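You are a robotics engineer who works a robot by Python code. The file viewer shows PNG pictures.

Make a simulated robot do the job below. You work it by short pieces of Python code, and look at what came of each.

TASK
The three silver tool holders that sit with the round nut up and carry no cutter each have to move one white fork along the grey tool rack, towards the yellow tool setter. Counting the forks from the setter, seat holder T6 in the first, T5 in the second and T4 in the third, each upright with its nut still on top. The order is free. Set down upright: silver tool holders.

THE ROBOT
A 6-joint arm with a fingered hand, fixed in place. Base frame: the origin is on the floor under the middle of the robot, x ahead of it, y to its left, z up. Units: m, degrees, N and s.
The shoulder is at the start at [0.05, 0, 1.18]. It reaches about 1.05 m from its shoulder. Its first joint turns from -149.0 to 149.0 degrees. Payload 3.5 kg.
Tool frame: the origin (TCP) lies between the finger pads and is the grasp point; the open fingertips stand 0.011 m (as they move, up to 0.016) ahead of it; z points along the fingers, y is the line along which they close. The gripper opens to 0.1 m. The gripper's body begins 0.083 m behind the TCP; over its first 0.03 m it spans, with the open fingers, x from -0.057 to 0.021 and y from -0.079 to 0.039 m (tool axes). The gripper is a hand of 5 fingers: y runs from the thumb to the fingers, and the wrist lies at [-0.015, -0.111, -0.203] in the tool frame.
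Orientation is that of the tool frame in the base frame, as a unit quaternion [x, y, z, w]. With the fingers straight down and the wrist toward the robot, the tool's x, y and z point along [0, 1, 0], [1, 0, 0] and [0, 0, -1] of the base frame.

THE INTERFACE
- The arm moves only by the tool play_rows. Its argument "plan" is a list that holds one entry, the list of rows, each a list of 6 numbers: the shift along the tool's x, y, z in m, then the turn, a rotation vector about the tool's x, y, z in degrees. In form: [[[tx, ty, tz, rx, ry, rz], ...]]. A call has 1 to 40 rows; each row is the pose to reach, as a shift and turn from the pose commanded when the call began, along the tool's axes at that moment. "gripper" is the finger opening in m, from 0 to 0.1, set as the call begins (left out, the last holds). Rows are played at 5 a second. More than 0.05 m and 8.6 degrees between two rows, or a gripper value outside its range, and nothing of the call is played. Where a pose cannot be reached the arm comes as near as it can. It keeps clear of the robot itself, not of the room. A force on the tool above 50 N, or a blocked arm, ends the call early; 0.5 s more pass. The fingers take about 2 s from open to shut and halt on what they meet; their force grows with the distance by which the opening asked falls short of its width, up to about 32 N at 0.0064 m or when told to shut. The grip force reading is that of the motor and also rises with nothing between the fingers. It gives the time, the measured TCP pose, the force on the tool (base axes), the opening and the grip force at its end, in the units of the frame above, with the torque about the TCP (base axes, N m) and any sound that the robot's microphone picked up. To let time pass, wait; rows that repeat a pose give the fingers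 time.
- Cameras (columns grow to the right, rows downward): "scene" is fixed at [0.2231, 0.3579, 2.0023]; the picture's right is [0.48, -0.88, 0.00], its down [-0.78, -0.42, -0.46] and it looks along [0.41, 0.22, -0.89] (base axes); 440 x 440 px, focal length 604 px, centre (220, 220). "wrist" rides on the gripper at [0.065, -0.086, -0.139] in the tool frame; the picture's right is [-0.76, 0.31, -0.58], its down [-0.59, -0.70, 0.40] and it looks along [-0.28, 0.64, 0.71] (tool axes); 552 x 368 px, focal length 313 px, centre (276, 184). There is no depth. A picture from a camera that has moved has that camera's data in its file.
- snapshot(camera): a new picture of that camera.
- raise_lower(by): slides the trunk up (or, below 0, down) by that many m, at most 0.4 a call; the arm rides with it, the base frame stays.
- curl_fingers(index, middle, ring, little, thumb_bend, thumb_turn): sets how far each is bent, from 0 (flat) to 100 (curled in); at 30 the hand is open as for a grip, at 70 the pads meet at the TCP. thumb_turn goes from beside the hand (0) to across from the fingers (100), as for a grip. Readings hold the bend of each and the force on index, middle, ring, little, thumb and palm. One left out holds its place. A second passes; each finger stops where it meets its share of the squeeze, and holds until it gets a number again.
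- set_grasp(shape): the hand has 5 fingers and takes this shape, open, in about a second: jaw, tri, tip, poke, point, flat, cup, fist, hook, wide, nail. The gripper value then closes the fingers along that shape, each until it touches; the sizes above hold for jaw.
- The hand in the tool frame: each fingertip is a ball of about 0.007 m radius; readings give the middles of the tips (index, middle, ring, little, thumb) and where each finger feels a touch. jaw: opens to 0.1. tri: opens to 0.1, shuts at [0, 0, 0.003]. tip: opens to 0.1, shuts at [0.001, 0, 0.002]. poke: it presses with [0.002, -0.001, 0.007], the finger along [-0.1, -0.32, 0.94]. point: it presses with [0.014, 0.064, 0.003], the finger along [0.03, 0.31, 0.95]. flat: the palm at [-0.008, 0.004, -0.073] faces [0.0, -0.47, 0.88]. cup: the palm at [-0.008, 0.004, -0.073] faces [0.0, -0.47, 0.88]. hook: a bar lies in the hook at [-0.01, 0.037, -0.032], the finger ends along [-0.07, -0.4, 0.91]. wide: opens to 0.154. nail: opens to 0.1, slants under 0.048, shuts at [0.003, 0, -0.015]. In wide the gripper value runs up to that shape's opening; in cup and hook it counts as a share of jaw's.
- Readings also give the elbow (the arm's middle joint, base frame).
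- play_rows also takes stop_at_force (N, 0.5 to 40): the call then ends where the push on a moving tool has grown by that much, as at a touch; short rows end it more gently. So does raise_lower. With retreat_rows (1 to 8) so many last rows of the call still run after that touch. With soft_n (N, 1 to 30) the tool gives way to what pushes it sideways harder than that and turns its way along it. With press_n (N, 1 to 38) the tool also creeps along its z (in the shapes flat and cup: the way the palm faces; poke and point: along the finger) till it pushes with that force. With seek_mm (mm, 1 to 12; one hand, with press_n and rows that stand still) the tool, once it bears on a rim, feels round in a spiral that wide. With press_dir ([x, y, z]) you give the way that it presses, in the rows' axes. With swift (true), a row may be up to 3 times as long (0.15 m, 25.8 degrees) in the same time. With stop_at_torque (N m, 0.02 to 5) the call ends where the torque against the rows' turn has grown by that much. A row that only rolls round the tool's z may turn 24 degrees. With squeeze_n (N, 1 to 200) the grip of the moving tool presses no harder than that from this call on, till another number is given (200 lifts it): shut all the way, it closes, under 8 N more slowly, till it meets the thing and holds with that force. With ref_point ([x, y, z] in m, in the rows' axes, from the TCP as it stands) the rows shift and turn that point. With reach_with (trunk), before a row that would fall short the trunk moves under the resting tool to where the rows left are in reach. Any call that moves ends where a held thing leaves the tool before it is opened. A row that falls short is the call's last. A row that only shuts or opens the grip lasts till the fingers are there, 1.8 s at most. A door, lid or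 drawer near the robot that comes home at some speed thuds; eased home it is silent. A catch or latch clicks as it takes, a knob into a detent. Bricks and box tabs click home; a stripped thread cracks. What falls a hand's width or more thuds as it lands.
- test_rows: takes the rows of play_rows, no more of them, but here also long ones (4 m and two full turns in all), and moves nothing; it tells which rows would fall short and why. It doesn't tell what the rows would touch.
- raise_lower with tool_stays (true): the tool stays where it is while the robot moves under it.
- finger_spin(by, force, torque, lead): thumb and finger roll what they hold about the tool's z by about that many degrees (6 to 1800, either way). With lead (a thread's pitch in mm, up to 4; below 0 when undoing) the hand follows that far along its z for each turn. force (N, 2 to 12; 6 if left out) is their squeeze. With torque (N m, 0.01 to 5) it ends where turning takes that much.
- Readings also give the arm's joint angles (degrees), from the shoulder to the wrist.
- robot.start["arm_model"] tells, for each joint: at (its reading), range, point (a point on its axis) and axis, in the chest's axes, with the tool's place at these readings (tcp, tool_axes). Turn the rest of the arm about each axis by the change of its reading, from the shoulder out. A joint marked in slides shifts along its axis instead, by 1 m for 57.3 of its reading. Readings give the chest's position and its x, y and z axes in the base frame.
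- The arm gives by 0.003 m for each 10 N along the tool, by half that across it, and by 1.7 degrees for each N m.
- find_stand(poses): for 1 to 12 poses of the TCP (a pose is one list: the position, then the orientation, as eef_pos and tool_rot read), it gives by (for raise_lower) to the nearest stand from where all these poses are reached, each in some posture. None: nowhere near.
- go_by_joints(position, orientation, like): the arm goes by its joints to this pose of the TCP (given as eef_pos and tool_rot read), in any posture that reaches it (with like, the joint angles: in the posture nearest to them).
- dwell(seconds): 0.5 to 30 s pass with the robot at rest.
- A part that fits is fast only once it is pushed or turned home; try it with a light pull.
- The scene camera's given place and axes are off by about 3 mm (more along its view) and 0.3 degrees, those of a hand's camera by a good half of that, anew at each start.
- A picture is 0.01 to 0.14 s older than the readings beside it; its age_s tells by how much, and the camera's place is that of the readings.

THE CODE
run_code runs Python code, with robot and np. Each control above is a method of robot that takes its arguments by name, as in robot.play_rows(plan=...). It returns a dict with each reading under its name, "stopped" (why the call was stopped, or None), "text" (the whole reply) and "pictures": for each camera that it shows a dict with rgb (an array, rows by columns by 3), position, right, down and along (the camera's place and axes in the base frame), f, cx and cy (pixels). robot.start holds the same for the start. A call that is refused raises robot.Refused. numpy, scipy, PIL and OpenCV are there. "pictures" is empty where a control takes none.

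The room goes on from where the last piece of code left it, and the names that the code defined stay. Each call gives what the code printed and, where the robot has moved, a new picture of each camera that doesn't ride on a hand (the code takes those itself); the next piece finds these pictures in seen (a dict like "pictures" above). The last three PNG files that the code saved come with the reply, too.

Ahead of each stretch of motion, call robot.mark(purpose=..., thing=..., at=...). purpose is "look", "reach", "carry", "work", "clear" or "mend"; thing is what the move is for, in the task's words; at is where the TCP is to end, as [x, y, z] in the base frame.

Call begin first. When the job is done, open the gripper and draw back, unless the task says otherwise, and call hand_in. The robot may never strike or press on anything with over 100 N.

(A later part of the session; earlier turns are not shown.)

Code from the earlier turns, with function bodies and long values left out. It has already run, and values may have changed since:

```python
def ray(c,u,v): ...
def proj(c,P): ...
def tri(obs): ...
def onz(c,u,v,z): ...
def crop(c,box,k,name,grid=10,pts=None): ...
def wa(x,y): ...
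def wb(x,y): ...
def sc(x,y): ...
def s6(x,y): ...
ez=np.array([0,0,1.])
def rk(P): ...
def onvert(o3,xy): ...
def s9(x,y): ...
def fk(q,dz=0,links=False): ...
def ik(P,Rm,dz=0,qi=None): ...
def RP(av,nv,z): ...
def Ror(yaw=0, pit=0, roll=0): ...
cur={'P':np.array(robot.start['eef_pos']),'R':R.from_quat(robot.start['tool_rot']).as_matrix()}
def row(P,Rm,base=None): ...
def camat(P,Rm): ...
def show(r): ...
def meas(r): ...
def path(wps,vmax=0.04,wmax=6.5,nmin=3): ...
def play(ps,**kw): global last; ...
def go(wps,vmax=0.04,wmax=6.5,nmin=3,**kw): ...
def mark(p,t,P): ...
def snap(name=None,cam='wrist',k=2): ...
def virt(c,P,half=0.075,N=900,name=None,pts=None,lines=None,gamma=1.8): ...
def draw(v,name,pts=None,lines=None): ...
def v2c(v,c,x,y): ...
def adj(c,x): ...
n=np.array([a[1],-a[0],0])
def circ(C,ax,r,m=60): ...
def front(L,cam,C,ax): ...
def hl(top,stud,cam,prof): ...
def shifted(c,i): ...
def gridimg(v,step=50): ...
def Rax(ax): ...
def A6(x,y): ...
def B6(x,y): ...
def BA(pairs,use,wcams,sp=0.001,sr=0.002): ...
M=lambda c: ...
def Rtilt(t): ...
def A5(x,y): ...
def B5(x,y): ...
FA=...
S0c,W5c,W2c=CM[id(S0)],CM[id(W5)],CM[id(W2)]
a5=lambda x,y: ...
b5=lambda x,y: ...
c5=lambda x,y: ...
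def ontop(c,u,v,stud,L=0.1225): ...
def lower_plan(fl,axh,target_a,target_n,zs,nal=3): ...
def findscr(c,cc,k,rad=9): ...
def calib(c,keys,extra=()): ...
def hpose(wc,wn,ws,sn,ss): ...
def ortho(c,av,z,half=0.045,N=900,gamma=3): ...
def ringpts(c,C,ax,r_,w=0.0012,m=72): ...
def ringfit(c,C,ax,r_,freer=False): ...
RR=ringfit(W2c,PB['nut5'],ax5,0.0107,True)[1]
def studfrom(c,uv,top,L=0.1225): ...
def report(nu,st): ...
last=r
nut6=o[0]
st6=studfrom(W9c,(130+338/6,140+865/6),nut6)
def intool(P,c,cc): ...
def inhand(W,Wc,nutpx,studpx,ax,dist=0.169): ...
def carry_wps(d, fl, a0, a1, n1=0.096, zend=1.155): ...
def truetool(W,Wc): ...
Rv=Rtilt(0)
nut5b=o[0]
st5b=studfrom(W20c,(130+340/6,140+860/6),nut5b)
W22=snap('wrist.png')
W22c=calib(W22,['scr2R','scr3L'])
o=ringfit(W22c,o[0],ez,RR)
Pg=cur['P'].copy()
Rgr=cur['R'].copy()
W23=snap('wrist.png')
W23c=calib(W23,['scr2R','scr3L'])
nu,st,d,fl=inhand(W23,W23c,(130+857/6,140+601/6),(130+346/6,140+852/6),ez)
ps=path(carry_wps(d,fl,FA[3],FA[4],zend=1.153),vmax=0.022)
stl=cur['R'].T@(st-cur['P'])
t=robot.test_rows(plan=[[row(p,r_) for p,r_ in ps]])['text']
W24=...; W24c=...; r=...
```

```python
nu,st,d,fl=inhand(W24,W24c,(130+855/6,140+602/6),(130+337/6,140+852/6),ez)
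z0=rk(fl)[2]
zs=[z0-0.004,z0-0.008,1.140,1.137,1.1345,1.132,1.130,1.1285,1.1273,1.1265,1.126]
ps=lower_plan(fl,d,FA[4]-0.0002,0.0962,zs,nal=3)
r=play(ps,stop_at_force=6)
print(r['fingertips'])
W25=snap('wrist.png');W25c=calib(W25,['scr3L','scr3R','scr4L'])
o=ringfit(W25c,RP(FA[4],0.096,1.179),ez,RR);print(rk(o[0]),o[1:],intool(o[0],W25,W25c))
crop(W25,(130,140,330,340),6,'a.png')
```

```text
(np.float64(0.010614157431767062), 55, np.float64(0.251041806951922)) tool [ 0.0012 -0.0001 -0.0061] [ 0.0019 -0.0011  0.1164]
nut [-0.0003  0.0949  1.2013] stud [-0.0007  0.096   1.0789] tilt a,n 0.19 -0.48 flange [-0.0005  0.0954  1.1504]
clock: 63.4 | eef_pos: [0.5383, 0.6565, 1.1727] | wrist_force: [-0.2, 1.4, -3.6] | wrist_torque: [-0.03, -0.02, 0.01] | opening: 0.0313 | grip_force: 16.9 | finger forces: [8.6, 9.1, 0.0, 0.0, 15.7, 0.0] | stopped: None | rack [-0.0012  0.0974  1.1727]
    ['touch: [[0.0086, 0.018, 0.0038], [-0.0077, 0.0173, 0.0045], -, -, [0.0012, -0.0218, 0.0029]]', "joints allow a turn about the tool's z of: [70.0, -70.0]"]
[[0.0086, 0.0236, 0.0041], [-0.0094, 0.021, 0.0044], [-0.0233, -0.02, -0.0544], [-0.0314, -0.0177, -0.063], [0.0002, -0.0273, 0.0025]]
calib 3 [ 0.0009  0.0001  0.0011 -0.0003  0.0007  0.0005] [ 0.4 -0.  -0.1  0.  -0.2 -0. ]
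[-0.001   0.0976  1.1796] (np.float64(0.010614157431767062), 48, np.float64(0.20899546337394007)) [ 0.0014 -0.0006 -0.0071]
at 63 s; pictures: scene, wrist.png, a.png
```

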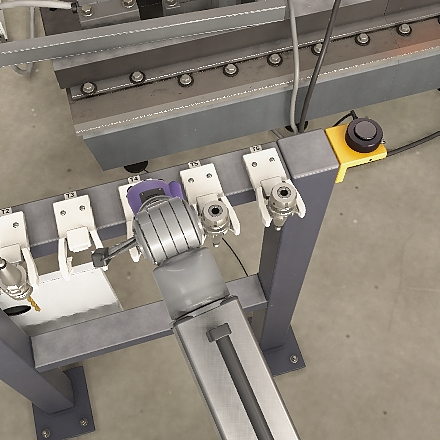

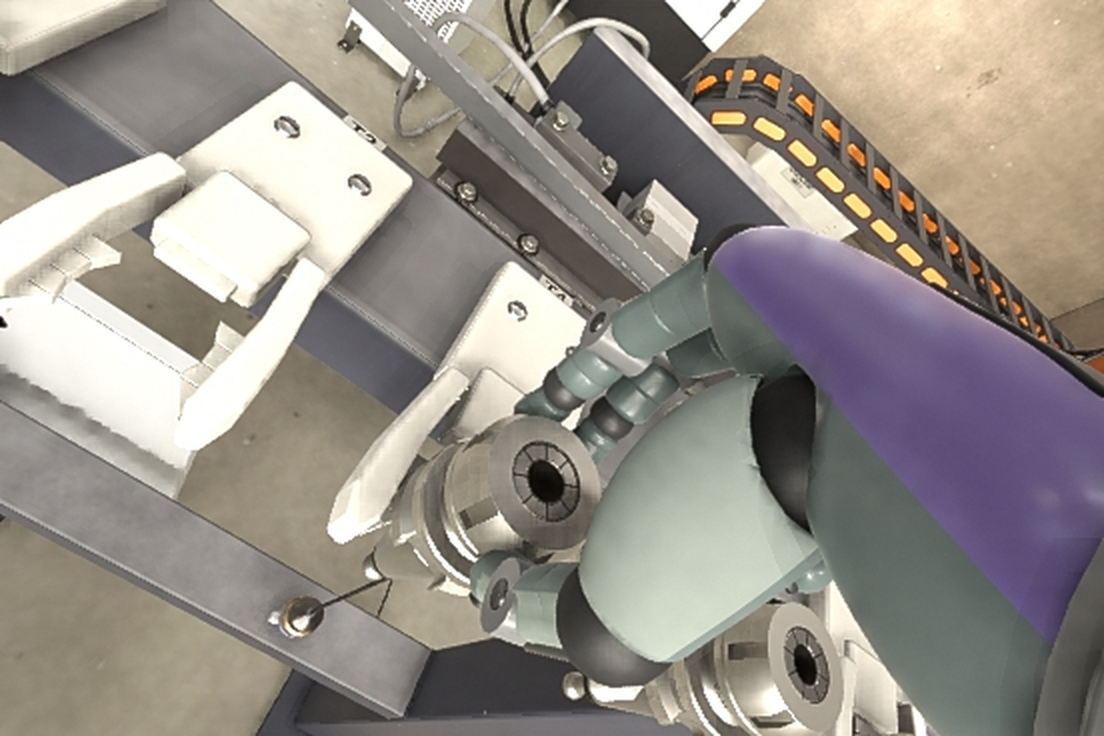

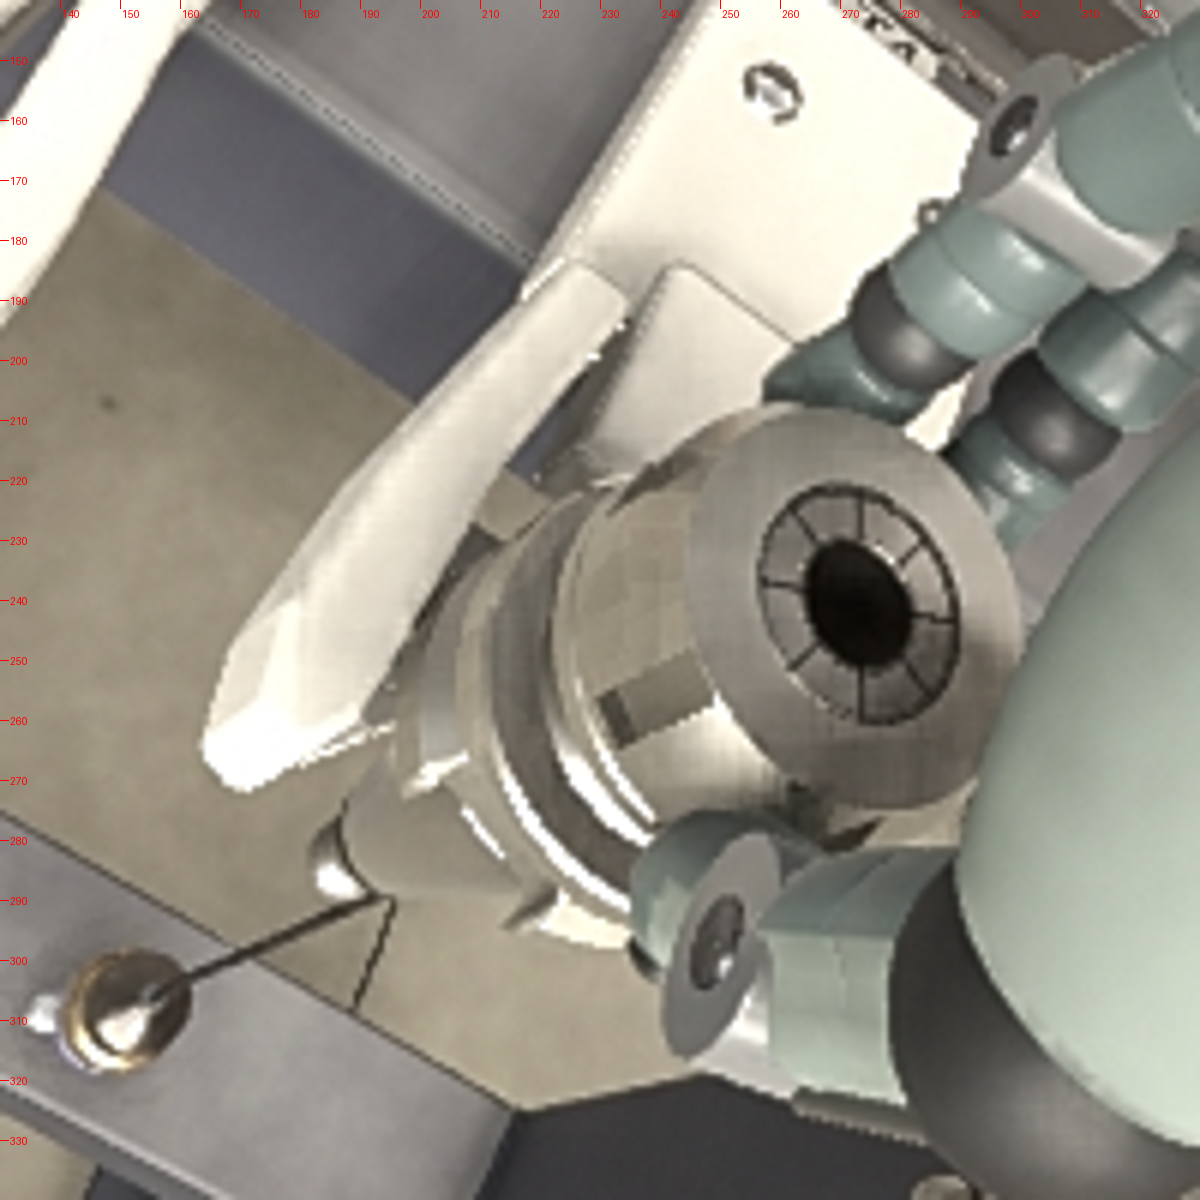

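```python
mark('work','holder T4: press into the third fork',cur['P']-0.001*n-0.001*ez)
r=play([(cur['P']-0.001*n-0.0003*ez,cur['R'])]*3,press_n=4.5)
print(r['fingertips'])
Fz=r.get('mean force',r['wrist_force'])[2]
if Fz>-2.5 and min(r['finger forces'][:2])>4:
    mark('clear','holder T4',cur['P'])
    r=play([(cur['P'],cur['R'])],gripper=0.07)
W26=snap('wrist.png');W26c=calib(W26,['scr3L','scr3R','scr4L'])
o=ringfit(W26c,o[0],ez,RR);print(rk(o[0]),o[1:],intool(o[0],W26,W26c))
crop(W26,(130,140,330,340),6,'a.png')
```

```text
clock: 64.2 | eef_pos: [0.5382, 0.6567, 1.1725] | wrist_force: [-0.1, -1.8, -0.7] | wrist_torque: [-0.04, 0.0, 0.02] | opening: 0.0313 | grip_force: 16.3 | finger forces: [8.1, 9.4, 0.0, 0.0, 16.7, 0.0] | stopped: None | rack [-0.0014  0.0974  1.1725]
    ['mean force: [0.02, -1.19, -0.52]', 'touch: [[0.0075, 0.0179, 0.0036], [-0.0074, 0.0168, 0.0045], -, -, [0.0009, -0.0219, 0.0034]]', "joints allow a turn about the tool's z of: [70.0, -70.0]"]
[[0.008, 0.0229, 0.0035], [-0.0094, 0.021, 0.0044], [-0.0233, -0.02, -0.0544], [-0.0314, -0.0177, -0.063], [0.0002, -0.0273, 0.0025]]
clock: 66.8 | eef_pos: [0.5385, 0.6567, 1.1725] | wrist_force: [0.2, -0.7, 0.4] | wrist_torque: [0.0, 0.03, 0.0] | opening: 0.0716 | grip_force: 0.1 | finger forces: [0.0, 0.1, 0.0, 0.0, 0.2, 0.1] | stopped: None | rack [-0.0012  0.0972  1.1725]
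    ['mean force: [0.21, 0.16, -0.27]', "joints allow a turn about the tool's z of: [70.0, -70.0]"]
calib 3 [ 0.001   0.0001  0.001  -0.0003  0.0006  0.0005] [ 0.2 -0.   0.2  0.  -0.3  0. ]
[-0.001   0.0971  1.1795] (np.float64(0.010614157431767062), 55, np.float64(0.2163183012190974)) [ 0.0014 -0.0004 -0.0071]
at 67 s; pictures: scene, wrist.png, a.png
```

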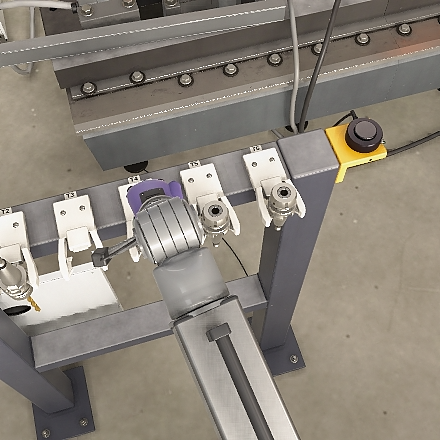

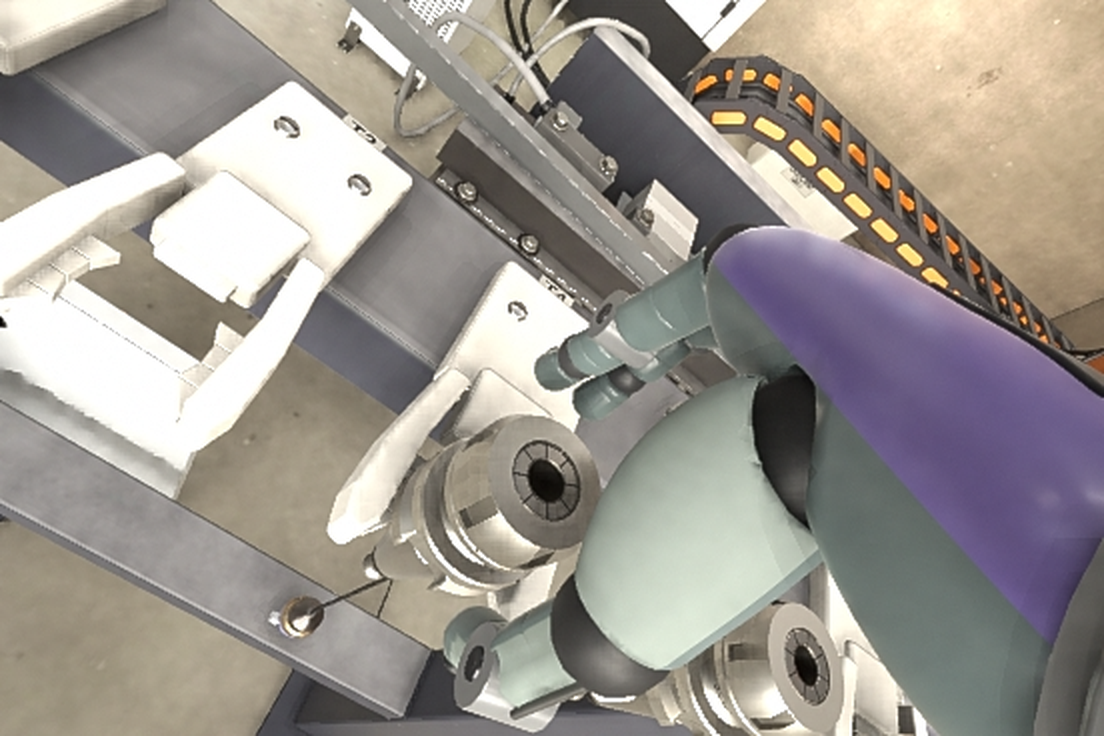

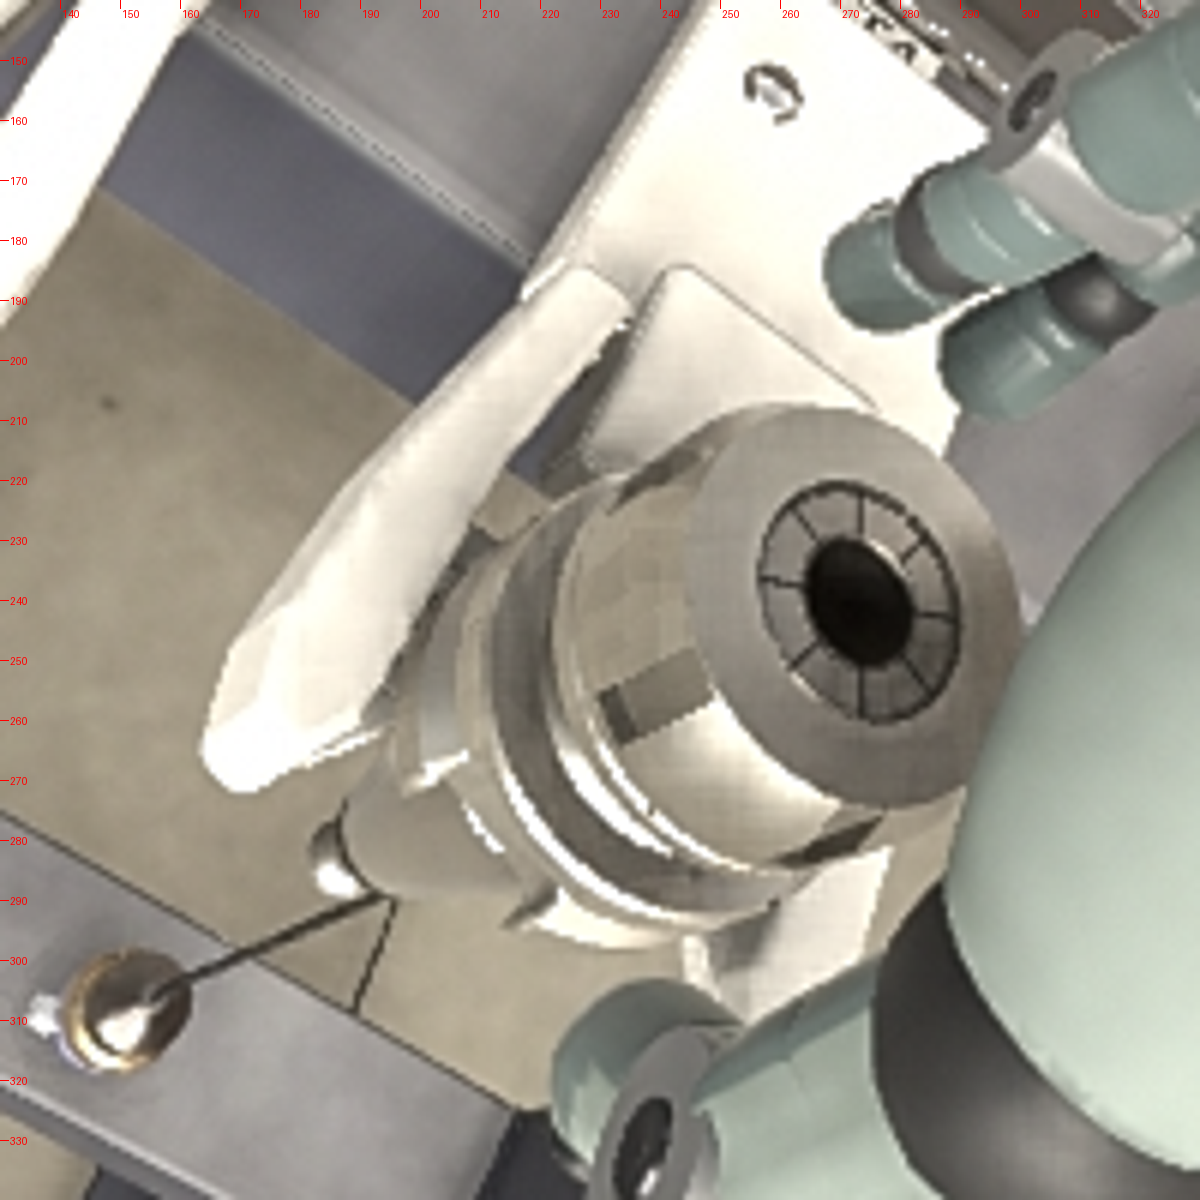

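```python
nut4b=o[0];st4b=studfrom(W26c,(130+342/6,140+862/6),nut4b);report(nut4b,st4b)
cur['P'],cur['R']=meas(last)
E=RP(0.0,0.26,1.26)
mark('clear','holder T4',E)
r=go([(RP(-0.001,0.098,1.205),Rv),(RP(-0.001,0.125,1.24),Rv),(E,Rv)],vmax=0.035,gripper=0.1)
W27=snap('wrist.png');W27c=calib(W27,['scr3L','scr3R','scr4L','scr4R'])
SE=snap(cam='scene')
pts=[proj(S0c,p) for p in(nut4b,st4b,nut5b,st5b,nut6,st6)]
crop(SE,(0,120,340,320),4,'a.png',grid=0,pts=pts)
crop(W27,(60,0,400,220),4,'b.png',grid=0,pts=[proj(W27c,p) for p in(nut4b,st4b,nut5b,st5b,nut6,st6)])
```

```text
nut [-0.001   0.0971  1.1795] stud [-0.0011  0.0977  1.057 ] tilt a,n 0.02 -0.25 flange [-0.0011  0.0974  1.1285]
clock: 69.7 | eef_pos: [0.424, 0.5419, 1.258] | wrist_force: [-0.1, -0.6, -0.2] | wrist_torque: [0.01, 0.02, -0.02] | opening: 0.099 | grip_force: 0.1 | finger forces: [0.0, 0.0, 0.0, 0.0, 0.0, 0.0] | stopped: None | rack [-0.0013  0.2593  1.258 ]
    ["joints allow a turn about the tool's z of: [80.0, -60.0]"]
calib 4 [-0.0008  0.0015  0.0001 -0.0014 -0.0001 -0.0018] [ 1.   1.8 -2.7 -1.9  1.1  2.   0.6 -1.6]
at 70 s; pictures: scene, wrist.png, a.png, b.png
```

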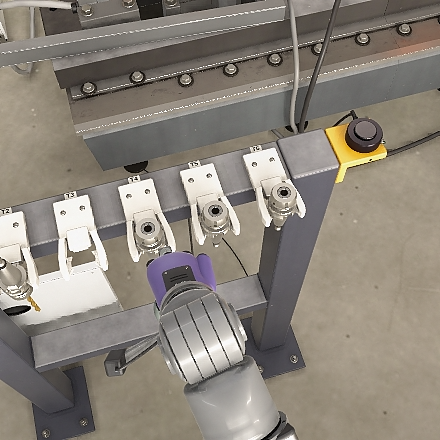

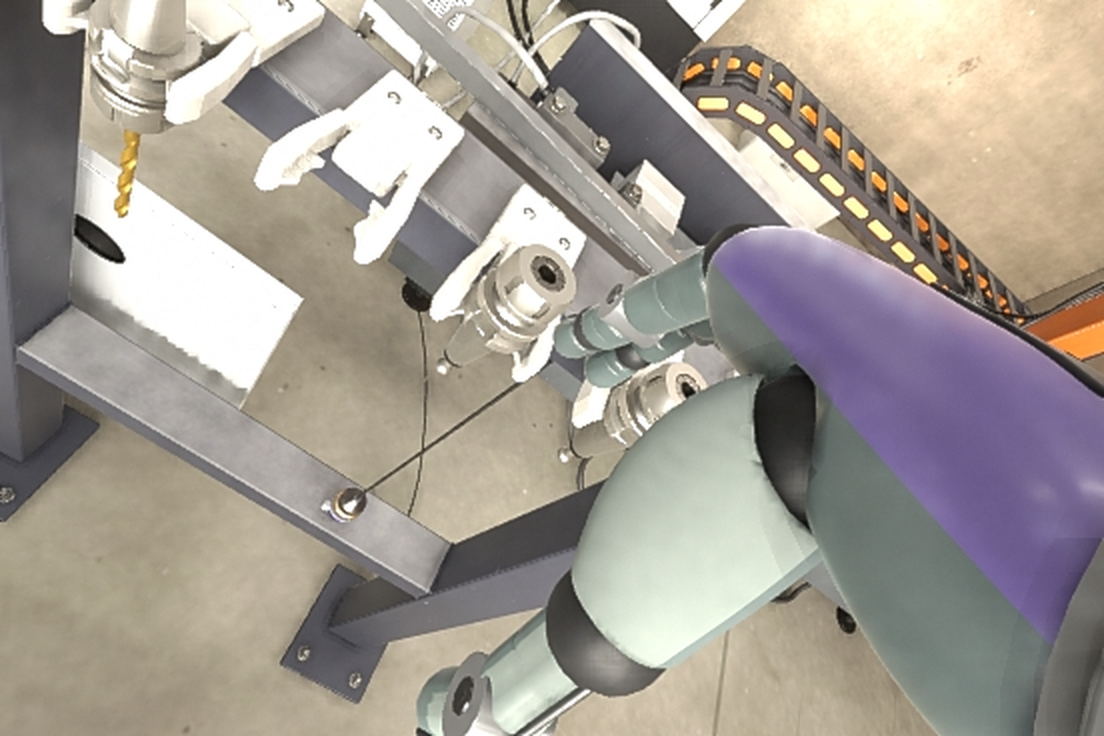

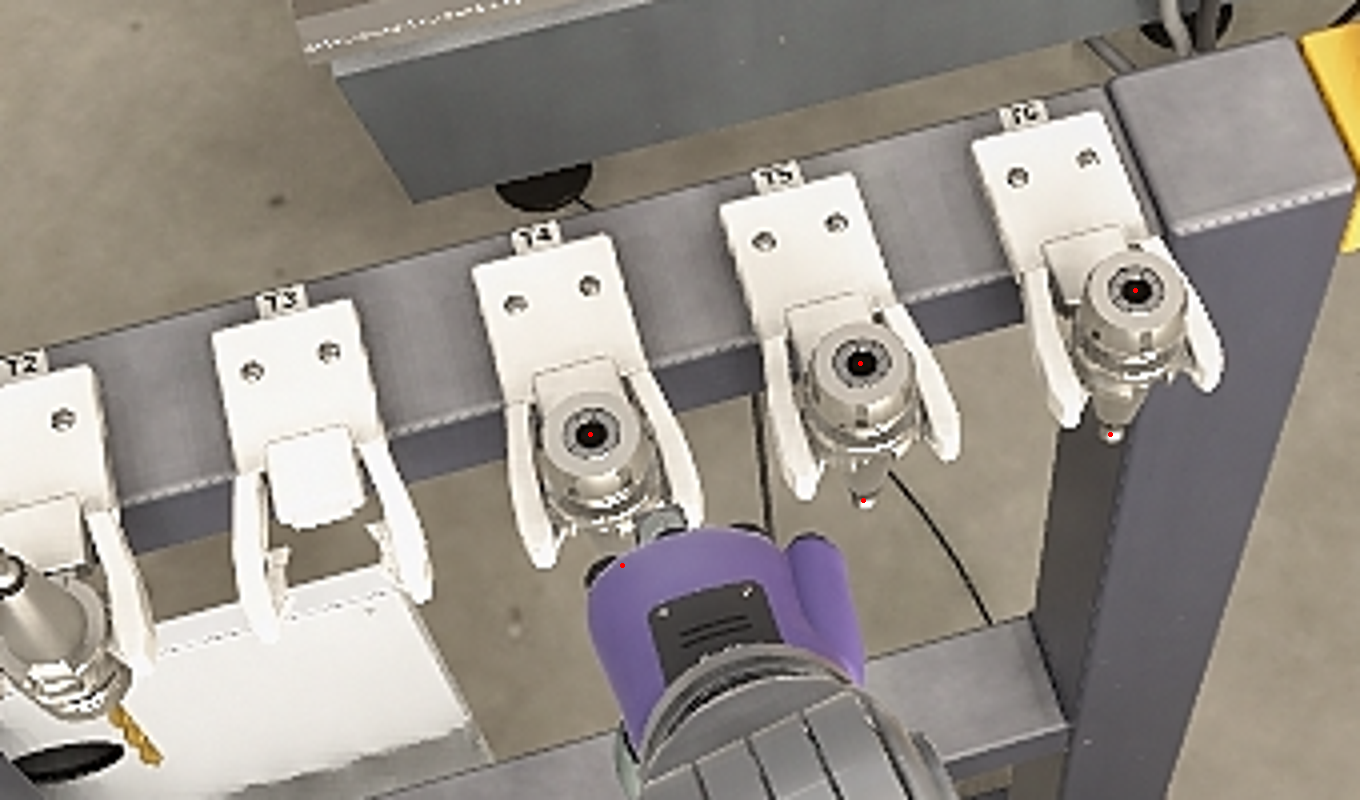

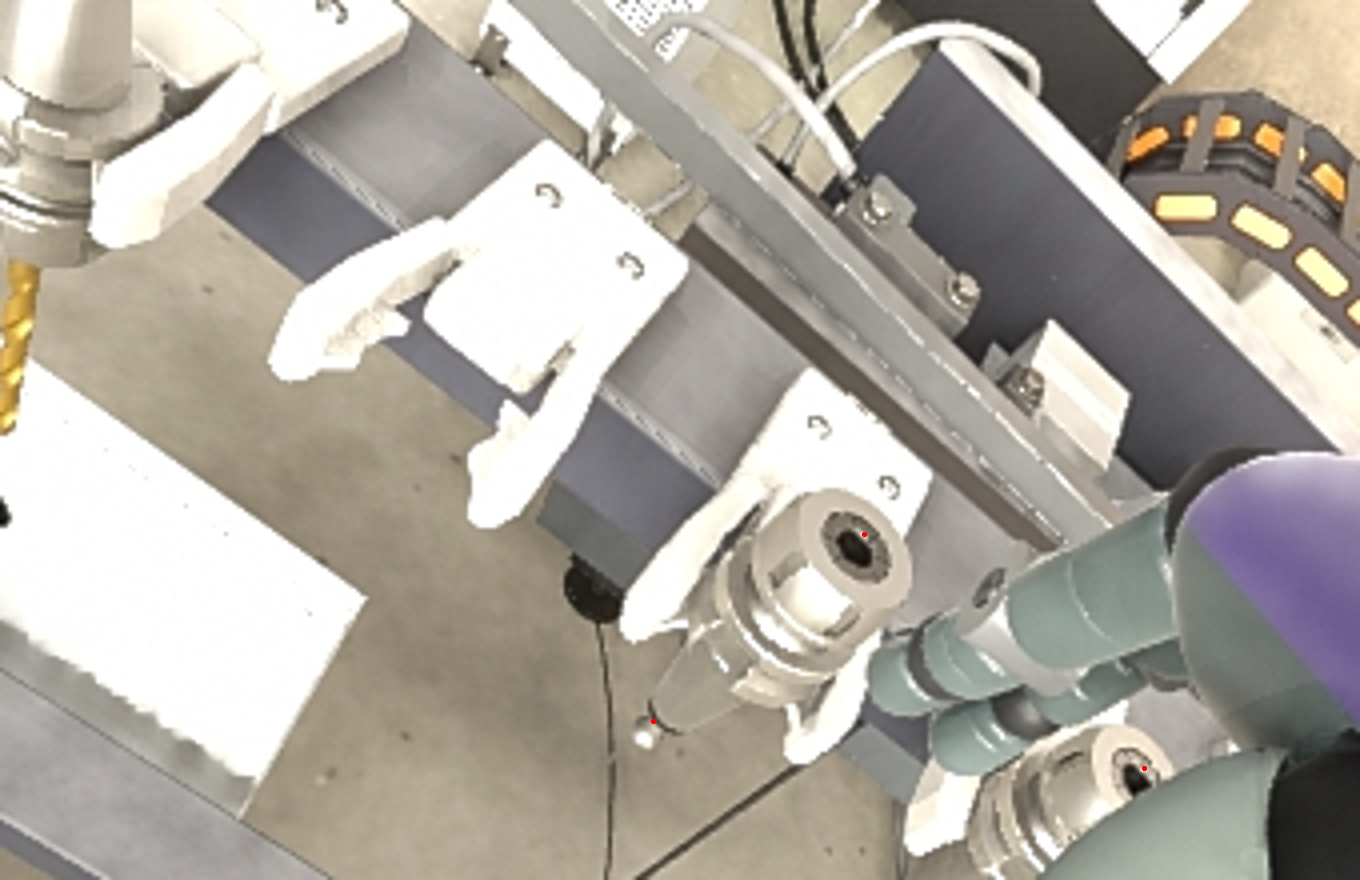

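Request:
hand_in()

```text
Handed in.
```

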